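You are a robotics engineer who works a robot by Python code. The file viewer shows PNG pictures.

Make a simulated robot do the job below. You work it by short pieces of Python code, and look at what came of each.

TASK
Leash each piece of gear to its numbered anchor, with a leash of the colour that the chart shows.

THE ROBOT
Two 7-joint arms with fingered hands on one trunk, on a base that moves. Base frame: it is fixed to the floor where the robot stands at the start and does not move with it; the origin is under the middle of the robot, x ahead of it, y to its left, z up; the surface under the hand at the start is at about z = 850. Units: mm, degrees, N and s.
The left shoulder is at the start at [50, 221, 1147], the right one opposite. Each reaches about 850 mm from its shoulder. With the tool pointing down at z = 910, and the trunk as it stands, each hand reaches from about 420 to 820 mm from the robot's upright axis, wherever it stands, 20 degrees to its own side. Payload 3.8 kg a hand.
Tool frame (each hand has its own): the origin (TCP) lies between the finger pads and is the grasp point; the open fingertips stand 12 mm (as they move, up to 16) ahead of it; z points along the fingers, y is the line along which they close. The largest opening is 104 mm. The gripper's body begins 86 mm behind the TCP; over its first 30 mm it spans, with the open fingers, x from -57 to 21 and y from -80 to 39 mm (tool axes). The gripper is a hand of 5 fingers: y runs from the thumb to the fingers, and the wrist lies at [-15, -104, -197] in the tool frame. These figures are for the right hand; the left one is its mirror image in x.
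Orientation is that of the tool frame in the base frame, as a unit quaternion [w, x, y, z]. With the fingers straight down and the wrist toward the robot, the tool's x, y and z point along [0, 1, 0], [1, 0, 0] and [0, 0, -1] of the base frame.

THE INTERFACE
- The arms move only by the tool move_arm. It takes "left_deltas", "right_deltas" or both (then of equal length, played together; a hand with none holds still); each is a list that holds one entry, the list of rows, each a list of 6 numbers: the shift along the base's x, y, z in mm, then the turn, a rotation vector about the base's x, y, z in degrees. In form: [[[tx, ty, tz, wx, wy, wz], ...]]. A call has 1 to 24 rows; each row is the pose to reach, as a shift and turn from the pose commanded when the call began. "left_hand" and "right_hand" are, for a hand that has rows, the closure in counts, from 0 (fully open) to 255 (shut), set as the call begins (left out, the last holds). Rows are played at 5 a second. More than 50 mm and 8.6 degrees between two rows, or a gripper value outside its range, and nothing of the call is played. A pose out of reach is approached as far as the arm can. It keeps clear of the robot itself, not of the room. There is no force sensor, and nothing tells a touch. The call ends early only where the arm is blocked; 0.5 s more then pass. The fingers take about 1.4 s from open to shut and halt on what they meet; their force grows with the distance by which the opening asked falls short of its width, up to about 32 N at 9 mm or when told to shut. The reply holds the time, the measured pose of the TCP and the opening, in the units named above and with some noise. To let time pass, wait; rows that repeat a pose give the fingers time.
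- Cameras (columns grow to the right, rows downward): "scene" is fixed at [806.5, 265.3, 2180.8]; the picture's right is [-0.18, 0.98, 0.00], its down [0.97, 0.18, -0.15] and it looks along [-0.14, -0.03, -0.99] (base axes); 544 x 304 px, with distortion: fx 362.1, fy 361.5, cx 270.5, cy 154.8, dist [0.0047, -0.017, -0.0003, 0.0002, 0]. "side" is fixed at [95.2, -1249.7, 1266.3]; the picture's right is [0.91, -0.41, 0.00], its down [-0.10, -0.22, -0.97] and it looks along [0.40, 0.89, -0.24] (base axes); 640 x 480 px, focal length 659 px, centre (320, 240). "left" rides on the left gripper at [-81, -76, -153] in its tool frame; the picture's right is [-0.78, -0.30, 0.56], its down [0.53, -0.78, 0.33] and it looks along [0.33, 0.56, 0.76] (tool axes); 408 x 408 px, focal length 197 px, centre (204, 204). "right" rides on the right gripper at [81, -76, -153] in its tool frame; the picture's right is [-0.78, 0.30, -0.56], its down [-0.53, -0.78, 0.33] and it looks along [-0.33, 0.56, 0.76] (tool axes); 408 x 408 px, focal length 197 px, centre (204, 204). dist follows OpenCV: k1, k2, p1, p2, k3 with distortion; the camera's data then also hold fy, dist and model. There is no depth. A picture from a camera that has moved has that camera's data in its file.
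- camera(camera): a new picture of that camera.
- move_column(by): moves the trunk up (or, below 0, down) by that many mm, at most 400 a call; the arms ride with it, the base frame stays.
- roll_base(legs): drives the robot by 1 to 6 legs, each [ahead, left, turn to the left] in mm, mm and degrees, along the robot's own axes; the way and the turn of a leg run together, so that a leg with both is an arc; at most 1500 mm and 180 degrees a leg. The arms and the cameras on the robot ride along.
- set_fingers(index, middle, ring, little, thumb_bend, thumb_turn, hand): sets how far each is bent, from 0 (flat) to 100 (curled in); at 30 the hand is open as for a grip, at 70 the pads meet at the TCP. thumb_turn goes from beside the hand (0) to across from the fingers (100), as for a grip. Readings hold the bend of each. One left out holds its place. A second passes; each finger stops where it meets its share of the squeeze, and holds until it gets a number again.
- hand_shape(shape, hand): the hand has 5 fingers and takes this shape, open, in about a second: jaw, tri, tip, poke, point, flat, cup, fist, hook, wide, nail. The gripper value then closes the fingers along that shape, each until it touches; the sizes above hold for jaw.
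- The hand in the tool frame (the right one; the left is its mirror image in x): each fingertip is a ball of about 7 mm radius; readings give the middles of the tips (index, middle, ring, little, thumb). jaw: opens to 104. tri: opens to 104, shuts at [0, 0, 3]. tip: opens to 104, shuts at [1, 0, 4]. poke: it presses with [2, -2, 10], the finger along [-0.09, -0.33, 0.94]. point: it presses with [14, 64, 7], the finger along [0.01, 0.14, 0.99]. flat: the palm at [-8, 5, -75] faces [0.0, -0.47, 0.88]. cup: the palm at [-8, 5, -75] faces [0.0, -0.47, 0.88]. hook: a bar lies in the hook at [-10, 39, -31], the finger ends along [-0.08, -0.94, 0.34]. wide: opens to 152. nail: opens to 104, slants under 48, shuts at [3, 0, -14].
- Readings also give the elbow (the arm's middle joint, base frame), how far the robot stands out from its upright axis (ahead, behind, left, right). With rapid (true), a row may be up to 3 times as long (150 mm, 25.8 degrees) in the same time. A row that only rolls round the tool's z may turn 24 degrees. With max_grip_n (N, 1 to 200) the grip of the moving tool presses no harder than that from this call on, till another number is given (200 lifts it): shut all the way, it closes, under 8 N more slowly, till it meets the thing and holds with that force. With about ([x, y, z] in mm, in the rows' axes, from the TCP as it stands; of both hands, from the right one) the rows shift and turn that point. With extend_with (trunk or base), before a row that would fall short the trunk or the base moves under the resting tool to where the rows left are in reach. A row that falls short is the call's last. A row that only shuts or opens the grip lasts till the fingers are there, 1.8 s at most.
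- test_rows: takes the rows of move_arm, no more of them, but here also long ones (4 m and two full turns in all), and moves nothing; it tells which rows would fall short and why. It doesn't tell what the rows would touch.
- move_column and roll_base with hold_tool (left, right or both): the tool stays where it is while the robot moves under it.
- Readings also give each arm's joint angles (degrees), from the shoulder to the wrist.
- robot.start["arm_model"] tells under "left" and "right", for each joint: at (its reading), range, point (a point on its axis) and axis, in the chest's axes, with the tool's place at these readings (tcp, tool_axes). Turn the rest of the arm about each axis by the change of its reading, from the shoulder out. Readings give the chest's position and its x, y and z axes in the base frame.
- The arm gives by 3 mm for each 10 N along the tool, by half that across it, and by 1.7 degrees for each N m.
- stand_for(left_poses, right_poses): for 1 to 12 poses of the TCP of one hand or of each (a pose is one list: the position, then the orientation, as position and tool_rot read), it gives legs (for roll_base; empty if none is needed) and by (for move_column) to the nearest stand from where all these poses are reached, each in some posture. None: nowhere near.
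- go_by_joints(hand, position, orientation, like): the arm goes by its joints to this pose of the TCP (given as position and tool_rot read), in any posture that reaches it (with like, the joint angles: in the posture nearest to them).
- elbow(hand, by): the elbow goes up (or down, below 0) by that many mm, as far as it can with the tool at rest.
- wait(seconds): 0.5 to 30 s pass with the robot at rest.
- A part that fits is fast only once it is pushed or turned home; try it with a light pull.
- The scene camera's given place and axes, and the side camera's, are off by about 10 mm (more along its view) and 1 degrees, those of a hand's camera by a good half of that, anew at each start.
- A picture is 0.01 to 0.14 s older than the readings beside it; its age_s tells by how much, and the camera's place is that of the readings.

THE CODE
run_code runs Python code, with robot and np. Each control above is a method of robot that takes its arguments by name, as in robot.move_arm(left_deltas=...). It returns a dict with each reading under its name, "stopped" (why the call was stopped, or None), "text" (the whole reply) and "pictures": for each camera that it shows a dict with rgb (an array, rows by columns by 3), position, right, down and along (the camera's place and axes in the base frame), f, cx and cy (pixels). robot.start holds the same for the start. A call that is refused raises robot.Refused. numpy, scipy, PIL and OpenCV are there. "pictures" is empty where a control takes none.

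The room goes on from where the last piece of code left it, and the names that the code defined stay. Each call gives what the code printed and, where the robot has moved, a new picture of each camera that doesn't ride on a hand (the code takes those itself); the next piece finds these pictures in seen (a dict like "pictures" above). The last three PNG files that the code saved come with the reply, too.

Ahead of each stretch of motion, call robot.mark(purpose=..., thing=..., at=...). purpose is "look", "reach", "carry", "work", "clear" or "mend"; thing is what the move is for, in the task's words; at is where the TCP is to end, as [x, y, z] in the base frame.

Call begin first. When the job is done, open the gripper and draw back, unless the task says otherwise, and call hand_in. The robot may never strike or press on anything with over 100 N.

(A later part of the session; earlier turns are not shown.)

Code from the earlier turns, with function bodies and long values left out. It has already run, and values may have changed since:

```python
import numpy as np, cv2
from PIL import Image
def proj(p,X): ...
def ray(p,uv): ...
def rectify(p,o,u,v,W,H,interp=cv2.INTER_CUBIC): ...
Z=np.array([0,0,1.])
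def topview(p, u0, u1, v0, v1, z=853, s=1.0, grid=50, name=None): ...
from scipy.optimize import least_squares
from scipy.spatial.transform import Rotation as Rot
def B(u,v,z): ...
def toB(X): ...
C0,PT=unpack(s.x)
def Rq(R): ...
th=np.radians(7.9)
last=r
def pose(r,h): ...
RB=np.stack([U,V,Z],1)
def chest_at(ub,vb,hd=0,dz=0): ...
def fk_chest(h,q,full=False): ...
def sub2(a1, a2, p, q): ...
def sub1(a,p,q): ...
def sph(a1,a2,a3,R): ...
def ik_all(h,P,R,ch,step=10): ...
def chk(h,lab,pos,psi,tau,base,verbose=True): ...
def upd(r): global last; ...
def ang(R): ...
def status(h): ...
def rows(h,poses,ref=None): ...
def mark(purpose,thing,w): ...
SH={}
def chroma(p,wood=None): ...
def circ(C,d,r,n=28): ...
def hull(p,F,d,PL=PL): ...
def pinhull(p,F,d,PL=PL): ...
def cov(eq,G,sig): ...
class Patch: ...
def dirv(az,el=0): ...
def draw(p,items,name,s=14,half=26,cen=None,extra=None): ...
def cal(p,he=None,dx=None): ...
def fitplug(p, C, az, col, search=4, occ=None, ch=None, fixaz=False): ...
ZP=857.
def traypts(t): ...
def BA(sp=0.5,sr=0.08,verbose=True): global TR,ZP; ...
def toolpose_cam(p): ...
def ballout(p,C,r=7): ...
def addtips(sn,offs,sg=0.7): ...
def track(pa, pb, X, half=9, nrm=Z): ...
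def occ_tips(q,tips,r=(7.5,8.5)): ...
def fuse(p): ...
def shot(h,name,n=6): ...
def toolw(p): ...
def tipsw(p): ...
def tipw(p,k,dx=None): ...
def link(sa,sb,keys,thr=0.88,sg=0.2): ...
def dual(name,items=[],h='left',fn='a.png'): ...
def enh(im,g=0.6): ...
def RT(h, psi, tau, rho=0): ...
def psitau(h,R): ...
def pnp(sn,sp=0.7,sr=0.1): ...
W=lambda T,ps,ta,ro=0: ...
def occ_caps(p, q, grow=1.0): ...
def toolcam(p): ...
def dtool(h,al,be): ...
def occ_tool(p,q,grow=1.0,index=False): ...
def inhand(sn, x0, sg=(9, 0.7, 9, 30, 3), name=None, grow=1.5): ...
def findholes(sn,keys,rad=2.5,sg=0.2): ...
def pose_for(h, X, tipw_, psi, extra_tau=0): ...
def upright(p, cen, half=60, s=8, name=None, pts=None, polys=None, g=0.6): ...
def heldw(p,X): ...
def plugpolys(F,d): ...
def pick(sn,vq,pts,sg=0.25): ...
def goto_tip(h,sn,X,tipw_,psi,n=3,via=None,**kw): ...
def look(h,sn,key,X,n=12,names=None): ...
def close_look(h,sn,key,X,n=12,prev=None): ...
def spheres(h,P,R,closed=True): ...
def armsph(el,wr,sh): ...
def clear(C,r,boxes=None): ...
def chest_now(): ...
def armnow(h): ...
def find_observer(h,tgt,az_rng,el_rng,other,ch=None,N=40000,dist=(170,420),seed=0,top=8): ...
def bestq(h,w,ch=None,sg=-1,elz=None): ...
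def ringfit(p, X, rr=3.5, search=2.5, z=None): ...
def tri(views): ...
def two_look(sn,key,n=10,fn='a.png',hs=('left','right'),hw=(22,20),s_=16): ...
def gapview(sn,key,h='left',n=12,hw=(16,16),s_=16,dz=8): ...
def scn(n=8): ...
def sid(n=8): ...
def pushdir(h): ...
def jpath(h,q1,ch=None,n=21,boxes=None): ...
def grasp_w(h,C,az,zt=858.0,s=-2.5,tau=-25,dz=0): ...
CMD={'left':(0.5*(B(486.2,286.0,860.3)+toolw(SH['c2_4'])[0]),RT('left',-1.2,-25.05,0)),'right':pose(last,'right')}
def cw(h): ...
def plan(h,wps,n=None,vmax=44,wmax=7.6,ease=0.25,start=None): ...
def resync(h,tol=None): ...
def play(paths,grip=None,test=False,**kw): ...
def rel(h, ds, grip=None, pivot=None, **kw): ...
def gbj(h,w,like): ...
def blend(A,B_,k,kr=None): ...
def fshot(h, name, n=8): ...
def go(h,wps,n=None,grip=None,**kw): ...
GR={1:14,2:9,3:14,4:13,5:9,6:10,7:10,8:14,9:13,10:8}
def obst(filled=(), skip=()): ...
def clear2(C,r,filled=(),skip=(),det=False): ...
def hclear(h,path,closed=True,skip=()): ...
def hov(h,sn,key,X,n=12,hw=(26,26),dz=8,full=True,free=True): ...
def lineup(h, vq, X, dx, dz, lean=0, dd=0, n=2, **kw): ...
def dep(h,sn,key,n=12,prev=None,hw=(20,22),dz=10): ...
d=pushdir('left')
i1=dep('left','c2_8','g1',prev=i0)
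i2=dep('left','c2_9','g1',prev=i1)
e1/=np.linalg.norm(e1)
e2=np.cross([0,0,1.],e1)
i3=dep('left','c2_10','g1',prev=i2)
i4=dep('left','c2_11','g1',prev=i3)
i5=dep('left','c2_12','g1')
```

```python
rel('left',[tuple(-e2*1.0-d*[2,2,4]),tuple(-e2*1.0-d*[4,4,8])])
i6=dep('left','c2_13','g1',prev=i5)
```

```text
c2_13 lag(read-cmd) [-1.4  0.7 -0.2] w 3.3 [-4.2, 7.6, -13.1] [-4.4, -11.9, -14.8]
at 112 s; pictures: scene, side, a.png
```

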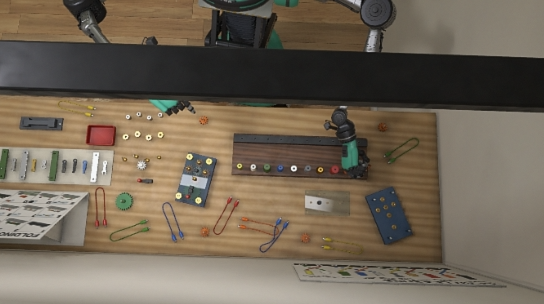

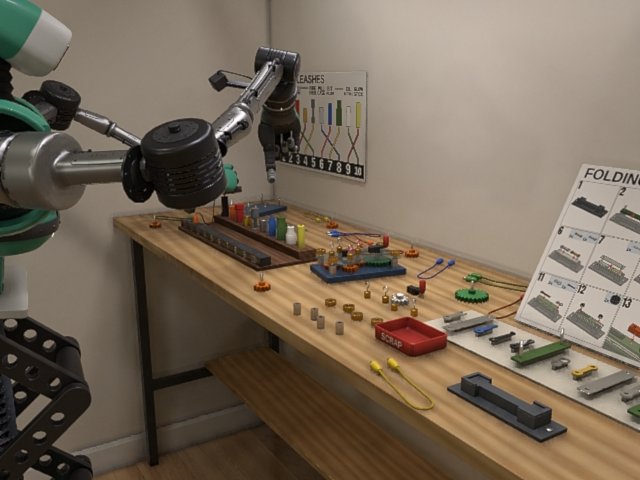

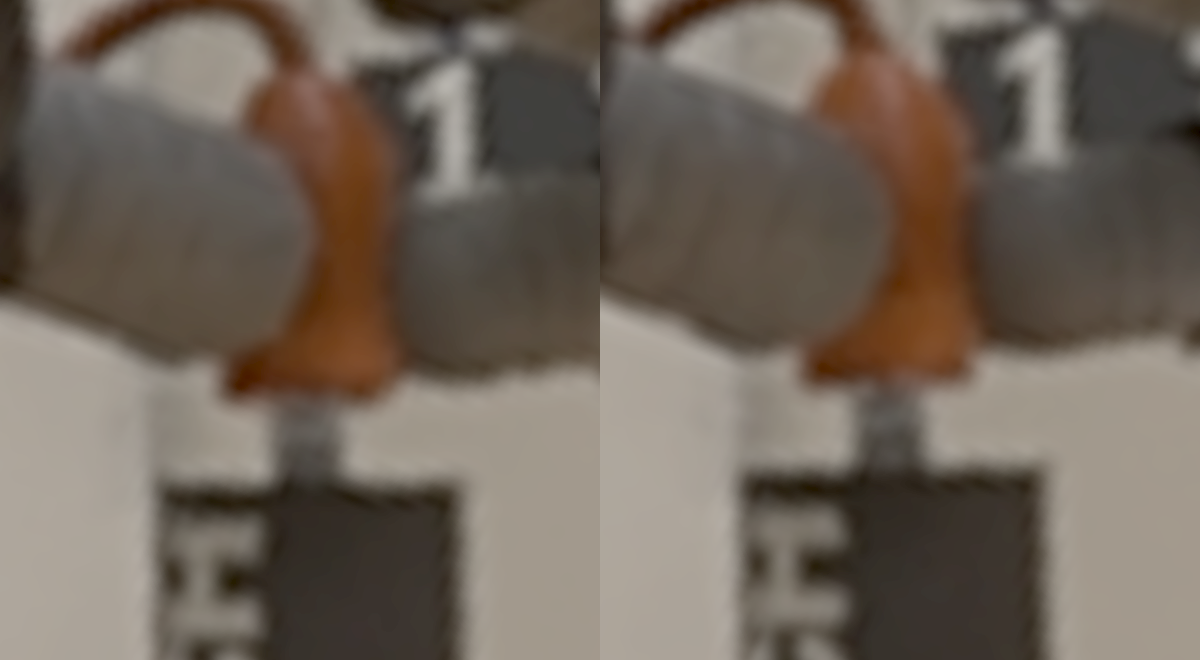

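```python
import linecache
ks=[k for k in linecache.cache if not k.startswith('/')]
print(len(ks),ks[-70:])
for k,p in SH.items():
    if isinstance(p,dict) and p.get('hand')=='left' and 'read' in p and 55<p['read']['time']<83:
        r=p['read']; P,R=pose(r,'left'); print(k,r['time'],toB(P).round(1),np.round(psitau('left',R),1),r['left_grip_width'])
```

```text
91 ['code21', 'code22', 'code23', 'code24', 'code25', 'code26', 'code27', 'code28', 'code29', 'code30', 'code31', 'code32', 'code33', 'code34', 'code35', 'code36', 'code37', 'code38', 'code39', 'code40', 'code41', 'code42', 'code43', 'code44', 'code45', 'code46', 'code47', 'code48', 'code49', 'code50', 'code51', 'code52', 'code53', 'code54', 'code55', 'code56', 'code57', 'code58', 'code59', 'code60', 'code61', 'code62', 'code63', 'code64', 'code65', 'code66', 'code67', 'code68', 'code69', 'code70', 'code71', 'code72', 'code73', 'code74', 'code75', 'code76', 'code77', 'code78', 'code79', 'code80', 'code81', 'code82', 'code83', 'code84', 'code85', 'code86', 'code87', 'code88', 'code89', 'code90']
h23 55.7 [571.1 426.9 891.6] [-80.2  65.7  -1.9] 5.5
h24 56.6 [572.2 427.5 890.3] [-80.1  65.8  -1.8] 5.0
h25 64.4 [572.1 428.1 903.8] [-80.2  65.7  -1.9] 4.4
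h26l 65.8 [573.8 426.6 890.4] [-80.3  65.8  -2. ] 4.3
h27l 66.5 [575.8 427.1 889.6] [-80.3  65.8  -1.8] 4.3
h28l 67.5 [575.7 427.2 889.7] [-80.2  65.8  -1.9] 4.3
h29l 68.5 [575.5 427.2 889.8] [-80.2  65.9  -1.7] 3.8
h30l 69.0 [575.3 427.2 889.8] [-80.2  65.8  -1.9] 3.7
h31l 70.1 [574.7 427.  889. ] [-80.2  65.7  -1.9] 5.5
h32l 72.5 [572.9 427.4 893.9] [-80.2  65.7  -1.9] 17.6
h33l 74.2 [574.2 428.2 895.6] [-80.2  65.7  -1.9] 4.1
h34l 75.5 [573.9 427.2 893. ] [-80.2  66.   -1.7] 3.9
h35l 76.7 [575.6 428.1 891.3] [-80.2  65.8  -1.9] 3.7
h36l 78.4 [576.2 426.7 889. ] [-80.3  66.   -1.7] 3.7
h37l 80.4 [576.3 426.5 889. ] [-80.3  66.   -1.7] 3.6
h38l 81.6 [575.8 429.2 889. ] [-68.3  66.2  -1.5] 4.5
c2_0l 81.6 [575.8 429.2 889. ] [-68.3  66.2  -1.5] 4.5
pl0 81.6 [575.8 429.2 889. ] [-68.3  66.2  -1.5] 4.5
pl1 82.3 [575.5 429.7 889.4] [-68.2  65.8  -1.6] 4.5
pl2 82.9 [575.9 428.9 889. ] [-68.2  65.8  -1.7] 4.1
at 112 s; pictures: none, as the robot has not moved
```

```python
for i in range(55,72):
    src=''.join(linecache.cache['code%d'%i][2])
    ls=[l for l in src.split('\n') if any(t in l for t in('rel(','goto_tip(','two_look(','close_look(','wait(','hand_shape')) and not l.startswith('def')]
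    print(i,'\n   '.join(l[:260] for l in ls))
ims=[upright(cal(SH[k]),PT['a2']+Z*11,(13,17),11,None,None,None,g=0.6)[0] for k in ['h23','h24','h26l','h27l','h28l','h30l','h31l','h32l','h33l','h34l','h35l','h36l']]
Image.fromarray(np.vstack([np.hstack(ims[:6]),np.hstack(ims[6:])])).save('a.png')
```

```text
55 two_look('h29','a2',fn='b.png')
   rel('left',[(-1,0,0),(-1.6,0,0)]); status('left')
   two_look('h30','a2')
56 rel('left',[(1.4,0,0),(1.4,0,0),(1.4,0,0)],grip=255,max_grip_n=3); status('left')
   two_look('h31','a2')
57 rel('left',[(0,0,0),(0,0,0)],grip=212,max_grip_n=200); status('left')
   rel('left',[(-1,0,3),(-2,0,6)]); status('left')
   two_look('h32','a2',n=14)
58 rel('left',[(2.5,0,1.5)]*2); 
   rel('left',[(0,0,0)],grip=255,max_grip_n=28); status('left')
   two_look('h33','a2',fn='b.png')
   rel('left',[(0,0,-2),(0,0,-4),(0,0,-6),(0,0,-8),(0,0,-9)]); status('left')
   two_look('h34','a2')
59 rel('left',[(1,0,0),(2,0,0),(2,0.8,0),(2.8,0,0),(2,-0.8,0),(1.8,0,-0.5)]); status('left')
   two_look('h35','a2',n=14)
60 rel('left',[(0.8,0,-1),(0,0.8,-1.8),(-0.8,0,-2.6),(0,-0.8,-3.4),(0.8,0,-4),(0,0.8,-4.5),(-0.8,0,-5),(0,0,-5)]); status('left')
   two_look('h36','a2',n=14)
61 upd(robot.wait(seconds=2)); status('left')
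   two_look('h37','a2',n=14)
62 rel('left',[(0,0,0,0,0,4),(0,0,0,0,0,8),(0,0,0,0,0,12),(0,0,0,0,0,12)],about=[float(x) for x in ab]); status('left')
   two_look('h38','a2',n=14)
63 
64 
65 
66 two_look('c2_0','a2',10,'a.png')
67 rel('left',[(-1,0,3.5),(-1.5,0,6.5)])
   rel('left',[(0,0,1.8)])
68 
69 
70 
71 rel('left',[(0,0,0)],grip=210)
at 112 s; pictures: a.png
```

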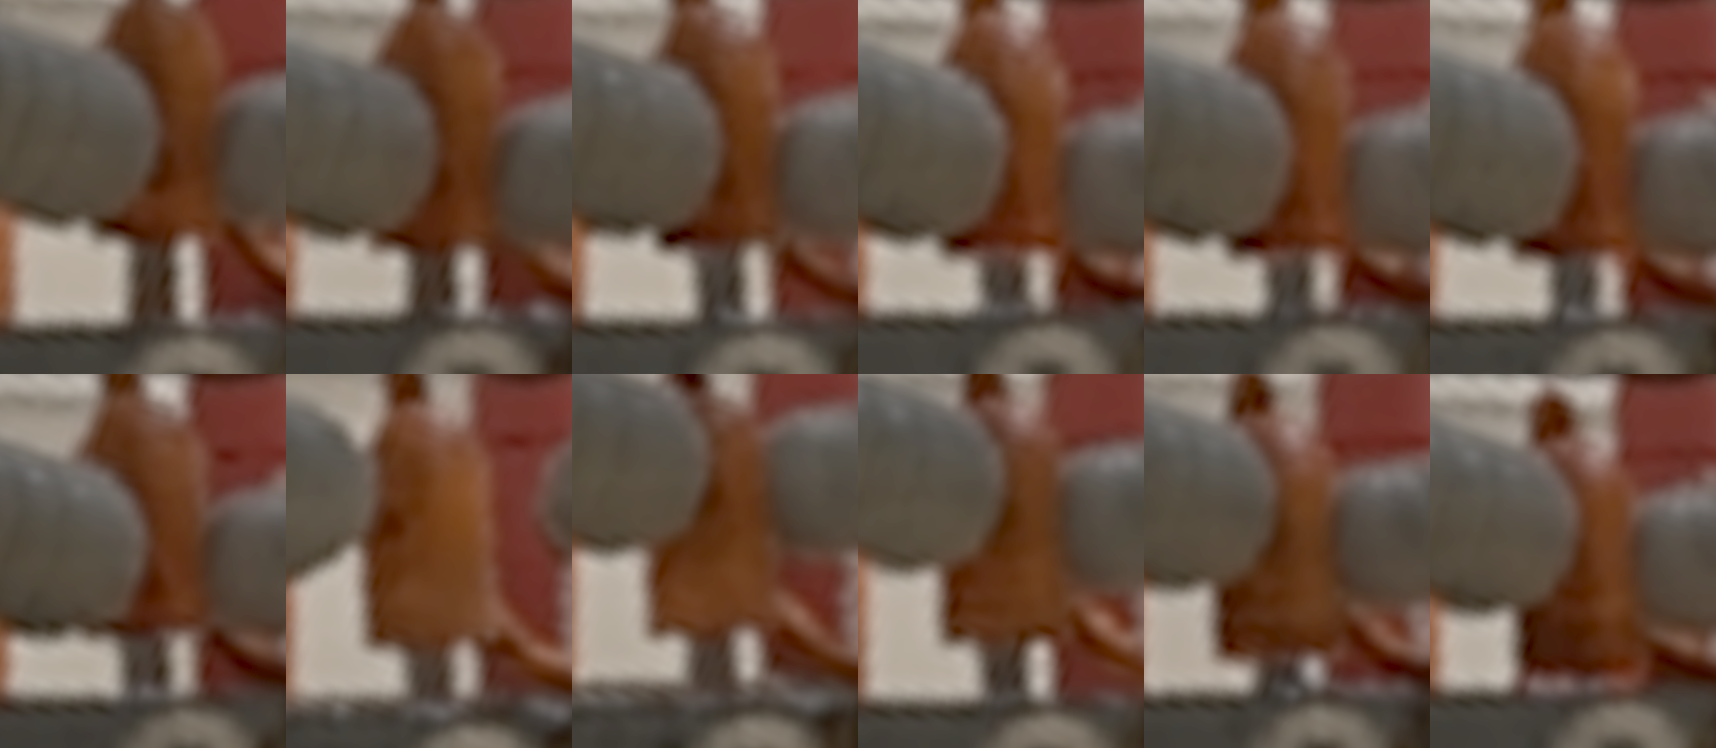

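```python
def raycast(q,uvs):
    o=toB(q['position']); D=toB(np.array([ray(q,uv) for uv in uvs])); t=np.full(len(D),1500.)
    for bx in [(432,990,-1150,770,810,851),(540,700,0,512,850,860),(548,577,0,512,850,879.5),(655,695,0,512,850,880),(985,1100,-1500,800,0,2500),(-500,1100,768,900,0,2500),(725,935,495,675,850,865),(615,830,-200,-50,850,880)]:
        lo=np.array(bx[0::2]); hi=np.array(bx[1::2]); a=(lo-o)/D; b=(hi-o)/D; t0=np.minimum(a,b).max(1); t1=np.maximum(a,b).min(1)
        t=np.where((t0<t1)&(t0>0),np.minimum(t,t0),t)
    for i in range(1,11):
        g=toB(PT['g%d'%i]); dd=D[:,:2]; oc=o[:2]-g[:2]; A=(dd**2).sum(1); tc=-(dd@oc)/A; dist=np.linalg.norm(oc+dd*tc[:,None],axis=1); z=o[2]+D[:,2]*tc
        t=np.where((dist<GR[i]+4)&(z<g[2]+4)&(z>876)&(tc>0),np.minimum(t,tc-np.sqrt(np.maximum(GR[i]**2-dist**2,0))),t)
    return q['position']+(D*t[:,None])@RB.T,t
def handmask(h):
    m=np.zeros((408,408),np.uint8)
    cv2.fillPoly(m,[np.array([[0,235],[70,190],[125,155],[160,158],[212,205],[238,222],[236,262],[232,295],[180,320],[125,290],[85,360],[75,408],[0,408]])],1)
    return m if h=='left' else m[:,::-1].copy()
def relpose(sa,sb,verbose=False):
    pa,pb=SH[sa],SH[sb]; h=pa['hand']; qa=cal(pa)
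    ga,gb=[cv2.cvtColor(enh(p_['rgb'],0.7),cv2.COLOR_RGB2GRAY) for p_ in(pa,pb)]
    m=(1-handmask(h)); m[:8]=0; m[-8:]=0; m[:,:8]=0; m[:,-8:]=0
    f0=cv2.goodFeaturesToTrack(ga,400,0.02,6,mask=m); Xw,t=raycast(qa,f0[:,0]); ok=t<1400; f0=f0[ok]; Xw=Xw[ok]
    g0=proj(cal(pb),Xw).astype(np.float32)[:,None].copy()
    f1,st,er=cv2.calcOpticalFlowPyrLK(ga,gb,f0,g0,winSize=(11,11),maxLevel=1,flags=cv2.OPTFLOW_USE_INITIAL_FLOW,criteria=(3,50,0.001))
    ok=st[:,0]>0; Xw=Xw[ok]; f1=f1[ok,0]; P,R=toolw(pa)
    def cam(x):
        dR=Rot.from_rotvec(RB@np.radians(x[3:])).as_matrix(); q=dict(qa); q['position']=P+RB@x[:3]+dR@(qa['position']-P)
        for k in('right','down','along'): q[k]=dR@qa[k]
        return q
    Pb,Rb=toolw(pb); x0=np.r_[toB(Pb-P),toB(np.degrees(Rot.from_matrix(Rb@R.T).as_rotvec()))]
    o=least_squares(lambda x:(proj(cam(x),Xw)-f1).ravel(),x0,loss='soft_l1',f_scale=0.3); o=least_squares(lambda x:(proj(cam(x),Xw)-f1).ravel(),o.x,loss='cauchy',f_scale=0.12)
    if verbose: print(sa,sb,len(Xw),'shift',o.x[:3].round(2),'turn',o.x[3:].round(2),'med %.2f'%np.median(np.abs(o.fun)))
    return o.x
cm={'c2_7':np.zeros(3)}; cm['c2_8']=d*[4,4,3]; cm['c2_9']=cm['c2_8']+d*[1,1,6]; cm['c2_10']=cm['c2_9']+e1*1.8; cm['c2_11']=cm['c2_10']-e1*3.3; cm['c2_12']=cm['c2_11']+e1*1.5+e2; cm['c2_13']=cm['c2_12']-e2-d*[4,4,8]
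relpose('c2_7','c2_6',True)
for k in cm:
    x=relpose('c2_7',k,True); l=x[:3]-cm[k]; print('   act e1,e2,z',np.round([x[:3]@e1,x[:3]@e2,x[2]],2),'cmd',np.round([cm[k]@e1,cm[k]@e2,cm[k][2]],2),'lag',np.round([l@e1,l@e2,l[2]],2))
```

```text
c2_7 c2_6 185 shift [-0.13  1.73  9.92] turn [-1.73 -1.41  0.06] med 0.15
c2_7 c2_7 187 shift [0. 0. 0.] turn [ 0. -0.  0.] med 0.00
   act e1,e2,z [ 0. -0.  0.] cmd [0. 0. 0.] lag [ 0. -0.  0.]
c2_7 c2_8 187 shift [ 0.68  0.66 -1.46] turn [-0.01 -0.03  0.03] med 0.04
   act e1,e2,z [ 0.89 -0.34 -1.46] cmd [ 1.28 -0.   -3.  ] lag [-0.39 -0.34  1.54]
c2_7 c2_9 187 shift [ 0.77  0.17 -4.23] turn [-0.   -0.26 -0.02] med 0.07
   act e1,e2,z [ 0.48 -0.62 -4.23] cmd [ 1.6  0.  -9. ] lag [-1.12 -0.62  4.77]
c2_7 c2_10 187 shift [ 1.07  0.91 -4.31] turn [-0.05 -0.2  -0.06] med 0.07
   act e1,e2,z [ 1.28 -0.58 -4.31] cmd [ 3.4  0.  -9. ] lag [-2.12 -0.58  4.69]
c2_7 c2_11 187 shift [ 0.01 -0.08 -4.29] turn [ 0.   -0.28  0.03] med 0.06
   act e1,e2,z [-0.07 -0.05 -4.29] cmd [ 0.1  0.  -9. ] lag [-0.17 -0.05  4.71]
c2_7 c2_12 187 shift [-0.01  0.   -4.33] turn [ 0.03 -0.3   0.03] med 0.07
   act e1,e2,z [ 0.    0.01 -4.33] cmd [ 1.6  1.  -9. ] lag [-1.6  -0.99  4.67]
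c2_7 c2_13 187 shift [-0.41  0.69 -2.53] turn [-0.04  0.07  0.  ] med 0.05
   act e1,e2,z [ 0.46  0.66 -2.53] cmd [ 0.32  0.   -1.  ] lag [ 0.14  0.66 -1.53]
at 112 s; pictures: none, as the robot has not moved
```

```python
rel('left',[tuple(e1*1.0+[0,0,-4]),tuple(e1*2.0+[0,0,-8]),tuple(e1*2.7+[0,0,-11]),tuple(e1*2.7+[0,0,-13])],grip=255,max_grip_n=200)
i7=dep('left','c2_14','g1',prev=i6); relpose('c2_13','c2_14',True)
```

```text
c2_14 lag(read-cmd) [-0.  -3.   6.5] w 3.5 [-4.2, 7.6, -13.1] [-1.4, -11.9, -15.2]
c2_13 c2_14 183 shift [ 2.02 -0.88 -6.87] turn [ 0.06 -0.33 -0.08] med 0.05
at 114 s; pictures: scene, side, a.png
```

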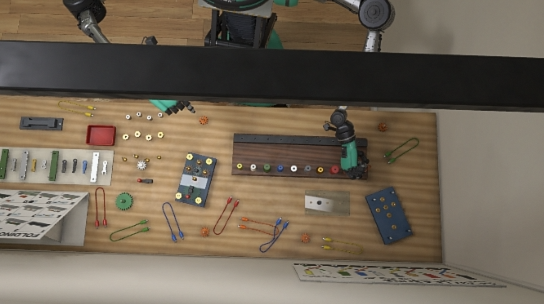

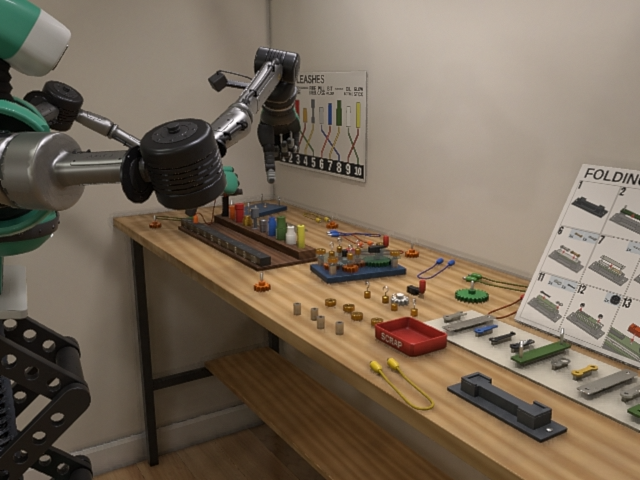

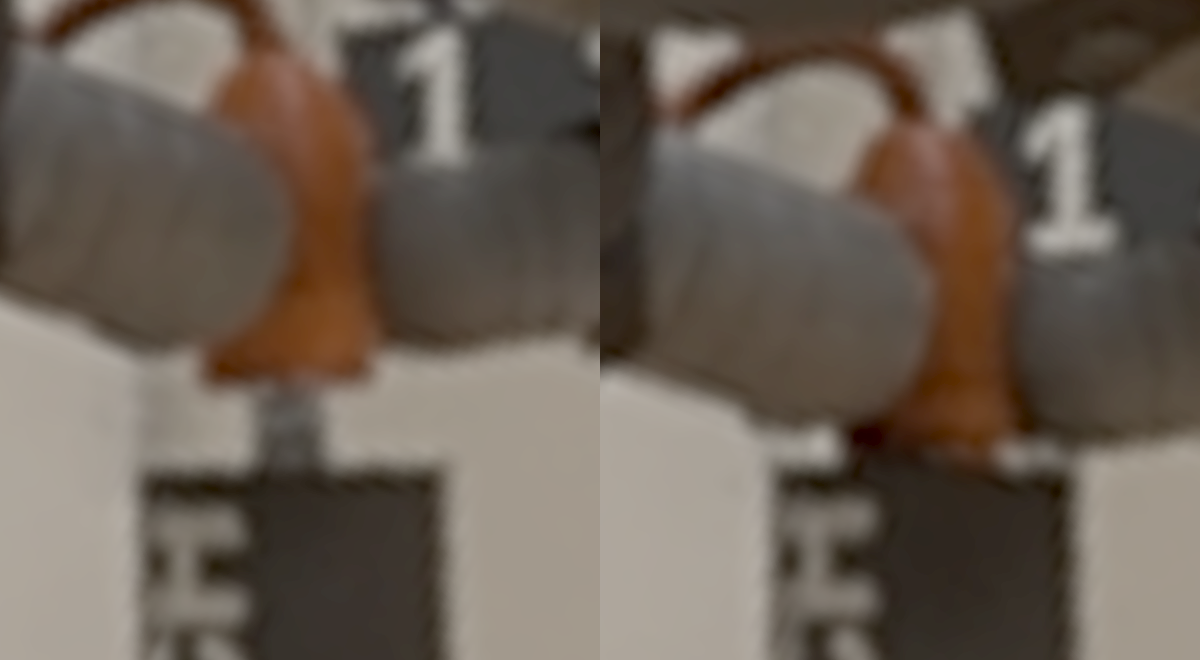

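```python
rel('left',[tuple(-e1*1.3+[0,0,5]),tuple(-e1*2.4+[0,0,9.8])])
i8=dep('left','c2_15','g1'); relpose('c2_14','c2_15',True)
ims=[upright(cal(SH[k]),PT[key]+Z*11,(14,19),15,None,None,None,g=0.6)[0] for k,key in [('c2_14','g1'),('c2_15','g1'),('pl7','a2'),('pl8','a2')]]
Image.fromarray(np.hstack(ims)).save('a.png')
for k,key in [('c2_14','g1'),('c2_15','g1'),('pl7','a2'),('pl8','a2')]: print(k,(cal(SH[k])['position']-PT[key])[2].round(1))
```

```text
c2_15 lag(read-cmd) [-1.4 -0.1 -0.3] w 2.7 [-4.0, 7.6, -12.8] [-3.9, -11.8, -14.6]
c2_14 c2_15 185 shift [-0.97  0.97  3.53] turn [-0.03  0.3   0.08] med 0.05
c2_14 -5.0
c2_15 -1.2
pl7 -5.6
pl8 -2.4
at 116 s; pictures: scene, side, a.png
```

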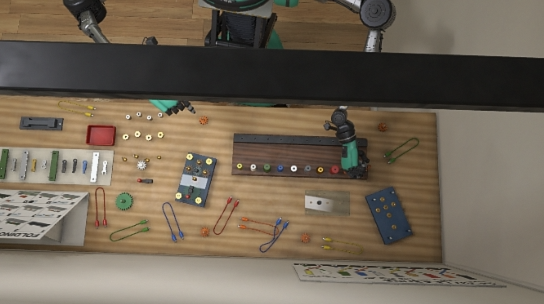

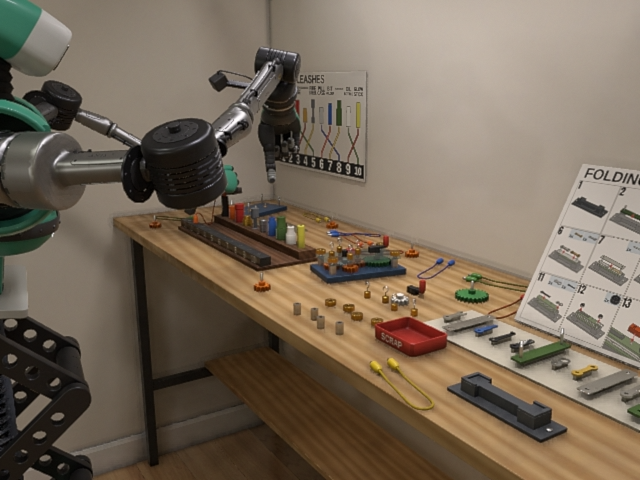

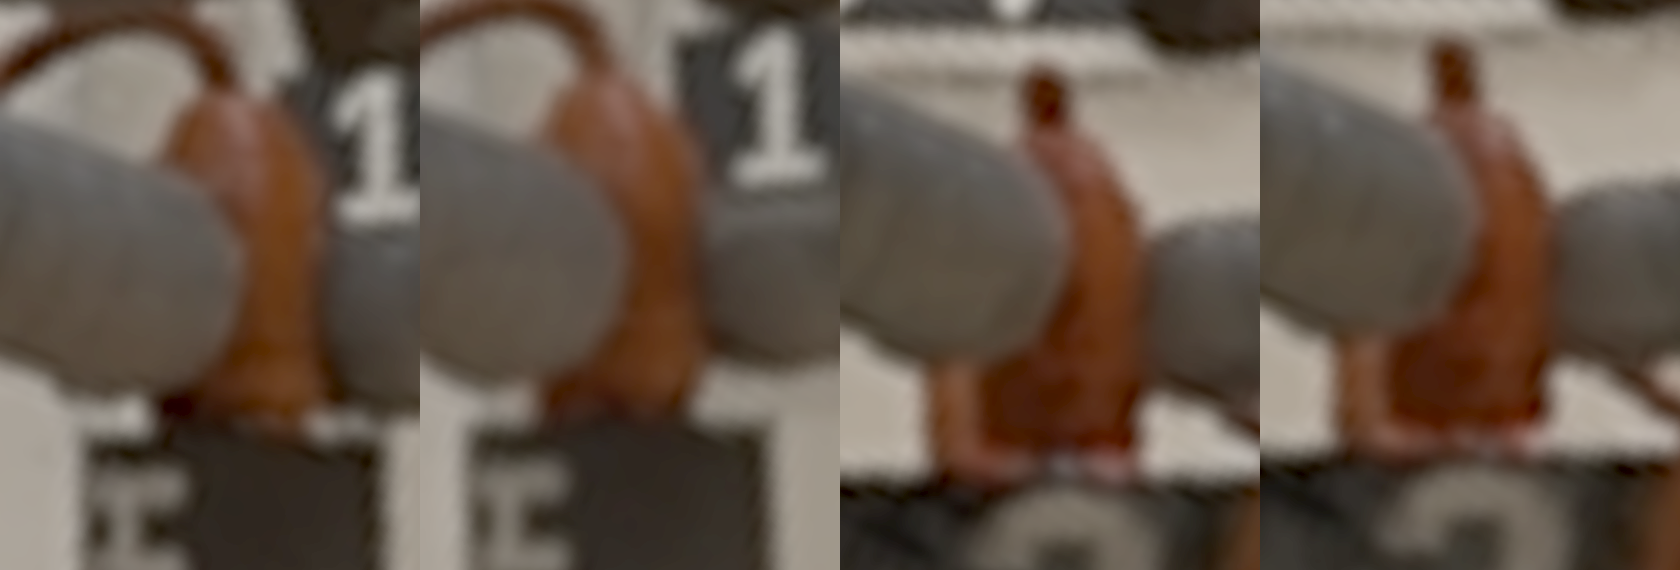

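```python
X0=np.array([-3.1,-0.8,-11.3,65,-1])
for i in range(2,11):
    fl=['a%d'%j for j in range(1,11)]+['g%d'%j for j in range(1,i)]
    row=[]
    for ps in(20,10,0,-10,-20,-30,-45,-60,-70,-80,-90):
        w=pose_for('left',X0,PT['g%d'%i]-Z*12,ps); C_,r_=spheres('left',B(*w[:3]),RT('left',*w[3:]))
        c_=clear2(C_,r_,fl,('g%d'%i,),True); row.append('%d:%.0f/%d'%(ps,min(c_[0],c_[3]),c_[1]))
    print('g%d'%i,round(PT['g%d'%i][2]),' '.join(row))
S=scn(12); topview(S,740,985,-20,400,857,3.5,50,'a.png')
wA=grasp_w('right',B(860,189,ZP),152); print(np.round(wA,1))
for base in[(230,200,0),(230,280,0),(230,280,20),(230,250,30),(200,250,40)]:
    ch=chest_at(*base); b=bestq('right',wA,ch); print(base,None if b is None else (b[0].round(),b[2].round(),b[3].round()))
def pz(h,w): return [float(x) for x in np.r_[B(*w[:3]),Rq(RT(h,*w[3:]))]]
print(robot.stand_for(right_poses=[pz('right',wA)])['text'][:400])
```

```text
g2 916 20:-12/9 10:8/2 0:5/2 -10:-14/9 -20:2/9 -30:1/25 -45:-6/25 -60:-6/25 -70:-6/25 -80:-6/21 -90:-9/21
g3 930 20:-12/9 10:17/5 0:15/9 -10:-10/9 -20:5/9 -30:22/2 -45:21/21 -60:12/21 -70:7/21 -80:2/21 -90:-1/21
g4 906 20:-16/9 10:4/2 0:-2/2 -10:-17/9 -20:-4/2 -30:-5/13 -45:-7/25 -60:-9/25 -70:-8/25 -80:-6/21 -90:-9/21
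g5 934 20:-11/9 10:19/9 0:16/9 -10:-7/9 -20:6/9 -30:24/9 -45:23/21 -60:15/21 -70:10/21 -80:5/21 -90:2/21
g6 912 20:-10/9 10:-4/5 0:-2/5 -10:-16/9 -20:-1/2 -30:4/25 -45:-7/25 -60:-7/25 -70:-7/25 -80:-1/25 -90:-4/21
g7 927 20:10/12 10:12/2 0:8/2 -10:-12/9 -20:4/9 -30:3/25 -45:-2/25 -60:-2/25 -70:-2/25 -80:-1/24 -90:-1/21
g8 936 20:-11/11 10:-9/5 0:11/2 -10:24/2 -20:22/9 -30:25/25 -45:21/21 -60:12/21 -70:7/21 -80:2/21 -90:-1/21
g9 920 20:-20/12 10:-20/2 0:4/2 -10:7/2 -20:8/2 -30:7/25 -45:-3/25 -60:-4/25 -70:-4/25 -80:-6/21 -90:-9/21
g10 932 20:-15/23 10:-15/23 0:4/23 -10:32/20 -20:29/20 -30:28/21 -45:21/21 -60:12/21 -70:7/21 -80:2/21 -90:-1/21
[858.6 190.1 844.3  62.  -25.    0. ]
(230, 200, 0) None
(230, 280, 0) None
(230, 280, 20) (array([ 59.,  51., -46.,  64., 106., -74., -36.]), array([ 584.,  -54., 1035.]), array([ 895.,   52., 1017.]))
(230, 250, 30) (array([ 38.,  61., -26.,  75., 104., -72., -31.]), array([ 595.,  -83., 1028.]), array([ 895.,   52., 1017.]))
(200, 250, 40) (array([ 16.,  65.,   0.,  73., 105., -74., -35.]), array([ 586.,  -60., 1028.]), array([ 895.,   52., 1017.]))
legs: [[225.0, 150.0, 0.0], [0.0, 0.0, 30.0]]
by: -100.0
at 116 s; pictures: scene, side, a.png
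```

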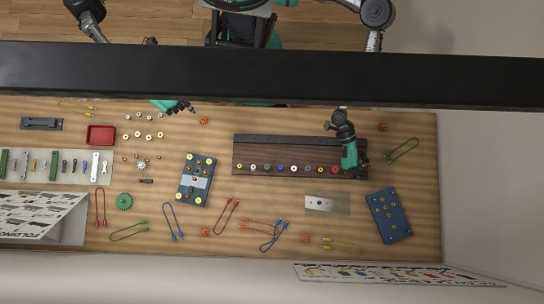

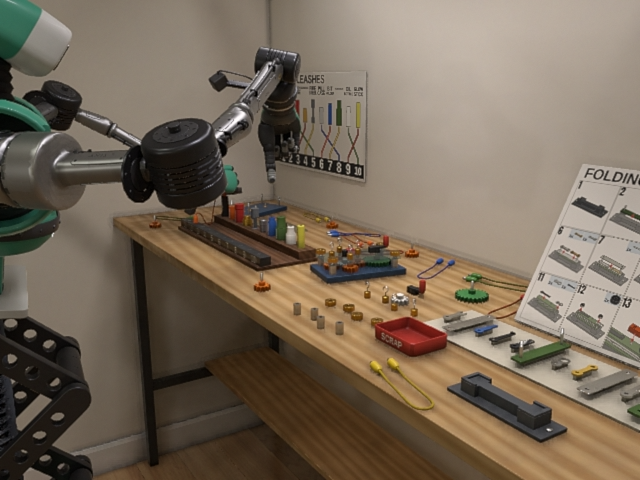

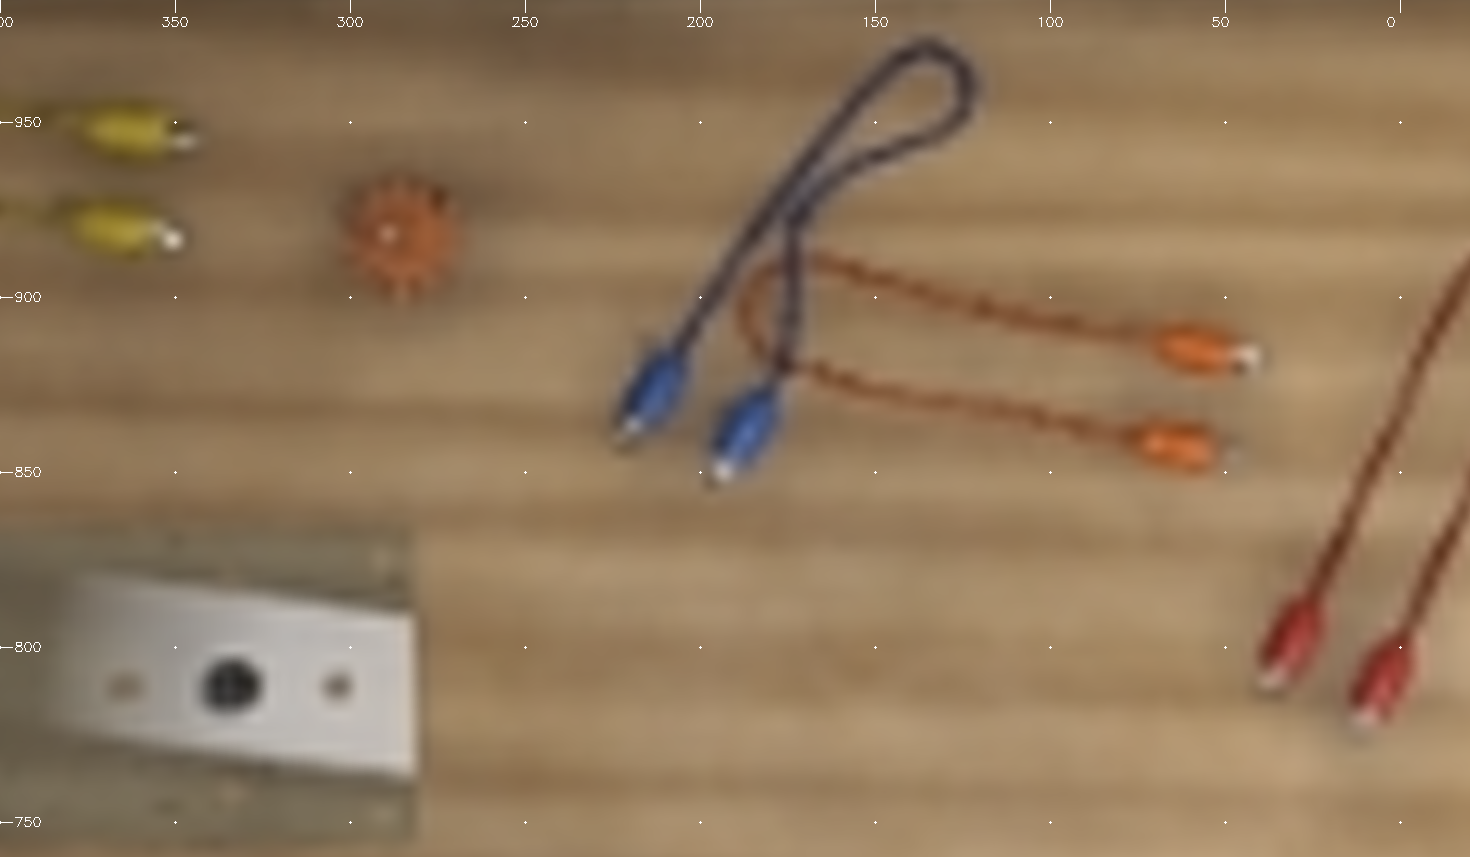

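```python
Sd=sid(8)
Rz=np.eye(3)
im=rectify(Sd,np.array([-250,-130,1150.]),np.array([1,0,0.]),np.array([0,0,-1.]),800,800); im=enh(im,0.6).copy()
for x in range(-200,551,50): cv2.line(im,(x+250,0),(x+250,10),(0,255,255),1); cv2.putText(im,str(x),(x+235,24),0,0.4,(0,255,255),1)
for z in range(400,1150,50): cv2.line(im,(0,1150-z),(10,1150-z),(0,255,255),1); cv2.putText(im,str(z),(12,1154-z),0,0.4,(0,255,255),1)
Image.fromarray(im).save('a.png')
im=topview(S,-200,480,-350,400,780,1.2,50); Image.fromarray(enh(im,0.6)).save('b.png')
print(last['stands out'],last['robot x, y, heading'])
```

```text
[647.0, 316.0, 580.0, 479.0] [2.4, -4.0, 0.0]
at 116 s; pictures: a.png, b.png
```

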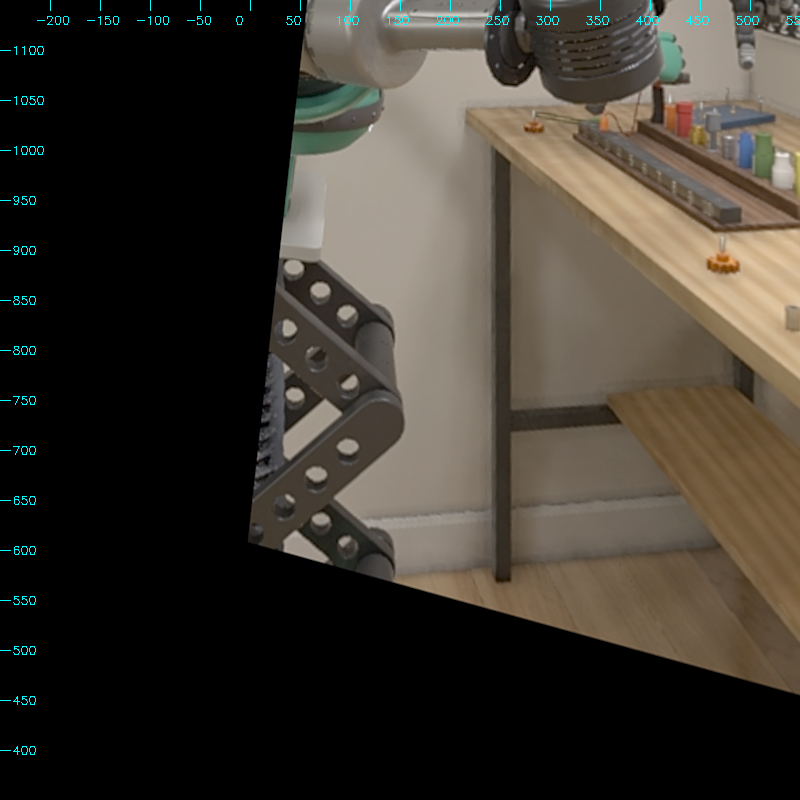

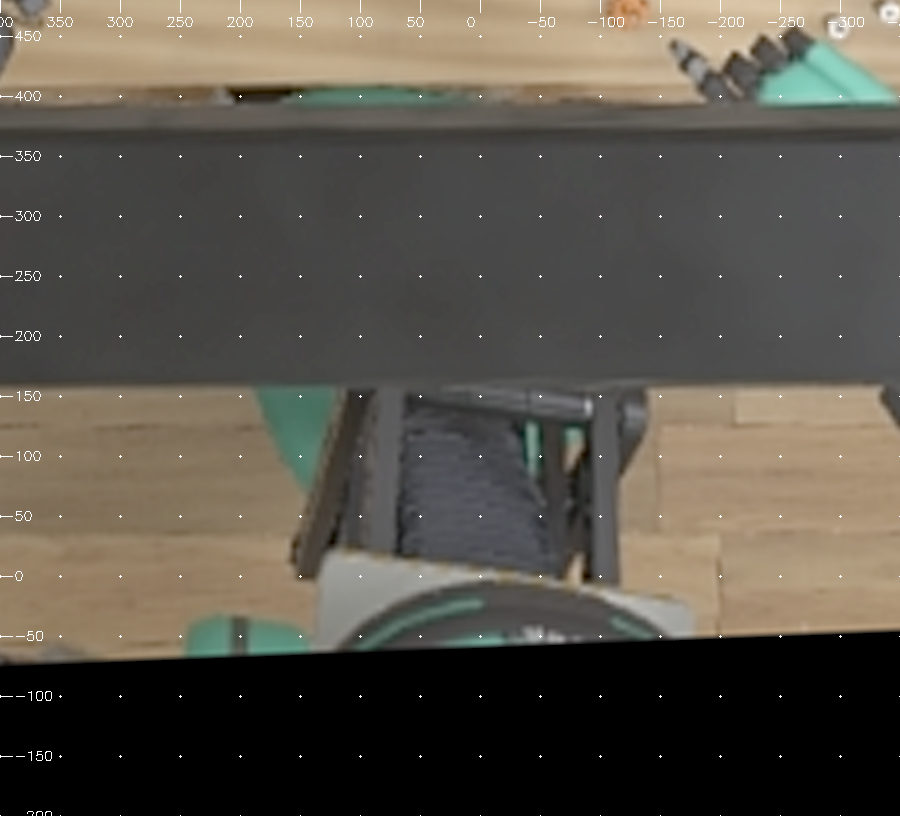

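```python
XR=np.array([3.1,-0.8,-11.3,65,-1])
def rep(h,w,base,lab=''):
    ch=chest_at(*base); out=[]
    for sg in(-1,1):
        b=bestq(h,w,ch,sg)
        if b is not None: out.append('q%s m%d el%s wr%s'%(b[0].round().astype(int).tolist(),b[1],b[2].round().astype(int).tolist(),b[3].round().astype(int).tolist()))
    print(lab,base,h[0],' | '.join(out) or 'NONE')
for base in[(215,150,30),(215,100,30),(225,150,20),(215,200,30)]:
    rep('right',wA,base,'pick'); rep('right',(780,170,1220,62,10,0),base,'high')
wa=pose_for('right',XR,PT['a1']-Z*10,85); wp=grasp_w('left',B(485,315,ZP),-90); wg2=pose_for('left',X0,PT['g2']-Z*10,0)
for base in[(0,150,0),(30,170,15),(0,170,25),(60,170,10)]:
    rep('right',wa,base,'a1'); rep('right',(480,300,1115,80,50,0),base,'lay'); rep('left',wp,base,'pick2'); rep('left',wg2,base,'g2')
```

```text
pick (215, 150, 30) r q[57, 52, -46, 69, 102, -66, -25] m49 el[617, -124, 1032] wr[895, 52, 1017] | q[99, 56, -115, 69, -34, 48, 140] m31 el[643, -122, 1136] wr[895, 52, 1017]
high (215, 150, 30) r q[133, 63, -86, 99, 99, -85, 4] m29 el[605, -167, 1238] wr[714, 87, 1417]
pick (215, 100, 30) r q[62, 46, -52, 65, 101, -63, -22] m51 el[630, -142, 1034] wr[895, 52, 1017] | q[98, 50, -113, 65, -34, 46, 144] m28 el[654, -139, 1133] wr[895, 52, 1017]
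high (215, 100, 30) r q[131, 56, -87, 95, 97, -83, 7] m31 el[618, -182, 1252] wr[714, 87, 1417]
pick (225, 150, 20) r q[65, 36, -51, 59, 97, -69, -27] m45 el[608, -108, 1027] wr[895, 52, 1017] | q[96, 40, -112, 59, -33, 51, 140] m32 el[632, -112, 1126] wr[895, 52, 1017]
high (225, 150, 20) r q[131, 50, -87, 93, 102, -80, 2] m35 el[584, -173, 1261] wr[714, 87, 1417] | q[166, 40, -137, 93, -47, 58, 170] m2 el[508, -164, 1360] wr[714, 87, 1417]
pick (215, 200, 30) r q[50, 56, -38, 70, 103, -69, -29] m45 el[604, -100, 1031] wr[895, 52, 1017] | q[92, 64, -104, 70, -40, 53, 139] m32 el[627, -106, 1123] wr[895, 52, 1017]
high (215, 200, 30) r q[134, 71, -86, 101, 101, -88, -1] m27 el[588, -147, 1222] wr[714, 87, 1417]
a1 (0, 150, 0) r NONE
lay (0, 150, 0) r q[105, 11, -78, 108, 47, -74, 3] m34 el[340, -100, 1187] wr[323, 222, 1253] | q[77, -1, -56, 108, -153, 91, 161] m10 el[328, -42, 1057] wr[323, 222, 1253]
pick2 (0, 150, 0) l q[36, 66, -45, 121, 49, -48, 61] m22 el[135, 628, 1033] wr[381, 410, 1017] | q[36, 66, -45, 121, -131, 48, -119] m22 el[135, 628, 1033] wr[381, 410, 1017]
g2 (0, 150, 0) l q[54, 10, -35, 70, -37, -84, -1] m30 el[276, 407, 962] wr[568, 266, 1017] | q[105, 19, -126, 70, -142, 83, -136] m20 el[334, 445, 1165] wr[568, 266, 1017]
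a1 (30, 170, 15) r q[75, 2, -92, 79, -4, -59, 13] m24 el[391, 59, 1032] wr[393, 384, 982] | q[38, -12, -49, 79, 152, 49, 151] m11 el[267, 88, 912] wr[393, 384, 982]
lay (30, 170, 15) r q[85, 24, -59, 127, 37, -98, -1] m17 el[425, -50, 1098] wr[323, 222, 1253] | q[135, 32, -102, 127, -120, 67, -154] m17 el[377, -100, 1300] wr[323, 222, 1253]
pick2 (30, 170, 15) l q[65, 49, -76, 116, 48, -48, 65] m28 el[145, 640, 1038] wr[381, 410, 1017] | q[65, 49, -76, 116, -132, 48, -115] m28 el[145, 640, 1038] wr[381, 410, 1017]
g2 (30, 170, 15) l q[79, 2, -82, 56, -1, -87, 20] m24 el[296, 448, 1054] wr[568, 266, 1017] | q[99, -2, -119, 56, -145, 82, -142] m19 el[312, 436, 1137] wr[568, 266, 1017]
a1 (0, 170, 25) r q[75, 15, -89, 85, -4, -61, 14] m38 el[401, 59, 1033] wr[393, 384, 982] | q[32, -10, -33, 85, 151, 47, 140] m12 el[236, 108, 896] wr[393, 384, 982]
lay (0, 170, 25) r q[78, 34, -50, 131, 36, -100, -4] m13 el[423, -38, 1078] wr[323, 222, 1253] | q[65, 22, -38, 131, -157, 108, 162] m7 el[400, 10, 1013] wr[323, 222, 1253]
pick2 (0, 170, 25) l q[70, 31, -79, 99, 55, -48, 54] m44 el[115, 605, 1028] wr[381, 410, 1017] | q[70, 31, -79, 99, -125, 48, -126] m39 el[115, 605, 1028] wr[381, 410, 1017]
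g2 (0, 170, 25) l NONE
a1 (60, 170, 10) r q[75, -5, -95, 79, -4, -60, 13] m18 el[400, 59, 1032] wr[393, 384, 982] | q[40, -13, -59, 79, 153, 52, 156] m10 el[291, 78, 919] wr[393, 384, 982]
lay (60, 170, 10) r q[88, 17, -63, 127, 38, -98, 2] m16 el[439, -51, 1110] wr[323, 222, 1253] | q[129, 26, -94, 127, -122, 72, -154] m17 el[399, -97, 1288] wr[323, 222, 1253]
pick2 (60, 170, 10) l q[49, 58, -62, 126, 43, -51, 66] m17 el[155, 649, 1023] wr[381, 410, 1017] | q[49, 58, -62, 126, -137, 51, -114] m17 el[155, 649, 1023] wr[381, 410, 1017]
g2 (60, 170, 10) l q[53, 4, -46, 75, -36, -90, 0] m25 el[291, 434, 956] wr[568, 266, 1017] | q[104, 10, -122, 75, -143, 89, -134] m20 el[355, 471, 1162] wr[568, 266, 1017]
at 116 s; pictures: none, as the robot has not moved
```

```python
FILLED=['a2','g1']
wl=(430,200,1120,-30,10,0); wr=(462,-359,1060,24,-12,0)
mark('clear','orange leash plug in the torch',wl)
rel('left',[(0,0,0)],grip=208)
i0=dep('left','c2_16','g1')
resync('left',3)
def backoff(h,d1=22,d2=50,up=36):
    P,R=CMD[h]; p0=toB(P); zb=toB(R[:,2]); ps,ta,ro=psitau(h,R)
    return [tuple(p0-zb*d1+[0,0,4])+(ps,ta,ro),tuple(p0-zb*d2+[0,0,up])+(ps,ta-4,0)]
pl=plan('left',backoff('left')+[wl],n=16); pr=plan('right',[wr],n=len(pl))
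print(hclear('left',pl,skip=('g1',)),len(pl))
if play({'left':pl,'right':pr},test=True):
    play({'left':pl,'right':pr}); status('left'); status('right'); print(last['stands out'])
```

```text
c2_16 lag(read-cmd) [-0.6 -0.4  0. ] w 18.9 [-2.8, 16.9, -12.6] [-3.3, -17.9, -15.2]
[ 28.  33.  47.  73.  94. 117. 143. 165. 185. 206. 230. 246. 257. 265. 268. 268.] 16
16 rows: every row is in reach
left t 120.8 pos [ 430.   198.9 1119.9] psi,tau,roll [-29.9  10.    0. ] w 18.9 tips [-2.8, 16.9, -12.6] [-3.3, -17.9, -15.2] el [ 146.  489. 1217.] q [  4. 101.  37. 133.  96. -76.  25.]
right t 120.8 pos [ 462.8 -358.7 1060.4] psi,tau,roll [ 24.3 -11.9   0.1] w 104.2 tips [0.1, 57.9, 2.0] [-0.2, -59.7, 2.7] el [  80. -512. 1148.] q [ 90.  75. -64. 100. 106. -73.  -3.]
[569.0, 316.0, 577.0, 563.0]
at 121 s; pictures: scene, side, a.png
```

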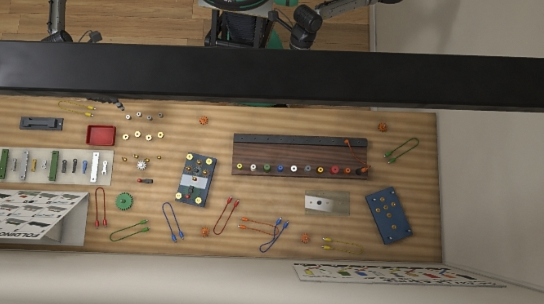

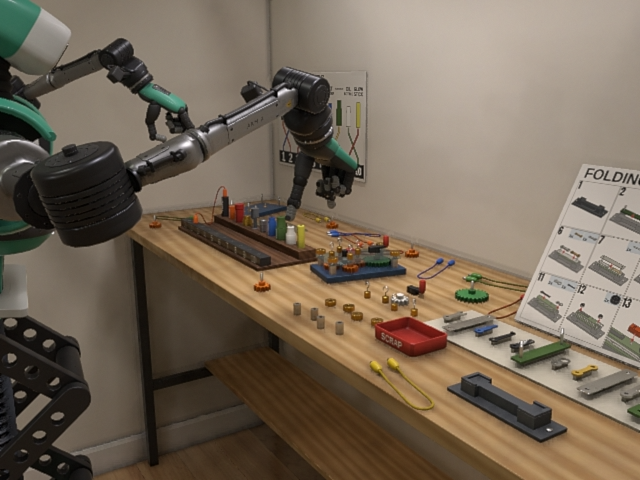

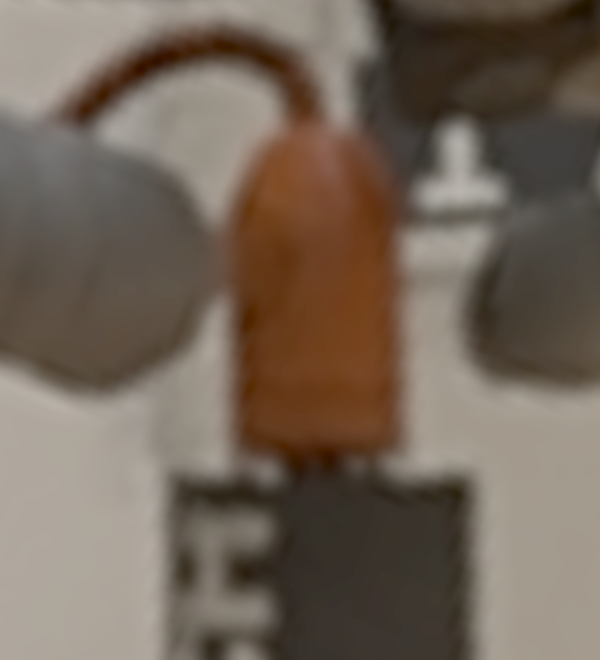

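```python
def basepose():
    x,y,hd=last['robot x, y, heading']; b=toB(np.array([x,y,0.])); return np.array([b[0],b[1],hd-np.degrees(th)])
def leg_to(a,b):
    dth=b[2]-a[2]; an=np.radians(a[2]+dth/2); dv=np.array(b[:2],float)-a[:2]; k=np.sinc(np.radians(dth)/2/np.pi)
    return [float((dv[0]*np.cos(an)+dv[1]*np.sin(an))/k),float((-dv[0]*np.sin(an)+dv[1]*np.cos(an))/k),float(dth)]
def drive(*stands):
    a=basepose(); legs=[]
    for b in stands: legs.append(leg_to(a,np.array(b,float))); a=np.array(b,float)
    r=upd(robot.roll_base(legs=legs)); print('legs',np.round(legs).tolist(),'base',basepose().round(1),'stands out',last['stands out'])
    for h in CMD: CMD[h]=pose(last,h)
    if r.get('stopped'): print(r['text']); raise RuntimeError('base stopped')
    return r
mark('reach','blue leash',wA)
upd(robot.hand_shape(shape='nail',hand='right'))
drive((170,150,30)); status('left'); status('right'); print(last['right_fingertips'],last['chest position'],chest_at(*basepose())[0])
```

```text
legs [[198.0, 121.0, 38.0]] base [159.3 156.1  30.9] stands out [569.0, 382.0, 578.0, 562.0]
left t 124.4 pos [ 371.9  580.2 1119.4] psi,tau,roll [ 8.8 10.   0.2] w 18.9 tips [-2.8, 16.9, -12.6] [-3.3, -17.9, -15.2] el [ -31.  631. 1217.] q [  4. 101.  37. 133.  96. -77.  25.]
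right t 124.4 pos [ 745.7  165.3 1060. ] psi,tau,roll [ 62.9 -11.8   0. ] w 104.2 tips [0.1, 57.9, 2.0] [-0.2, -59.7, 2.7] el [ 546. -194. 1148.] q [ 90.  75. -64. 100. 106. -73.  -3.]
[[0.1, 57.9, 2.0], [-8.9, -2.6, -46.8], [-25.0, -6.7, -54.8], [-36.5, -7.7, -62.0], [-0.2, -59.7, 2.7]] [145.7, 184.4, 1152.2] [ 145.18  183.64 1152.1 ]
at 124 s; pictures: scene, side
```

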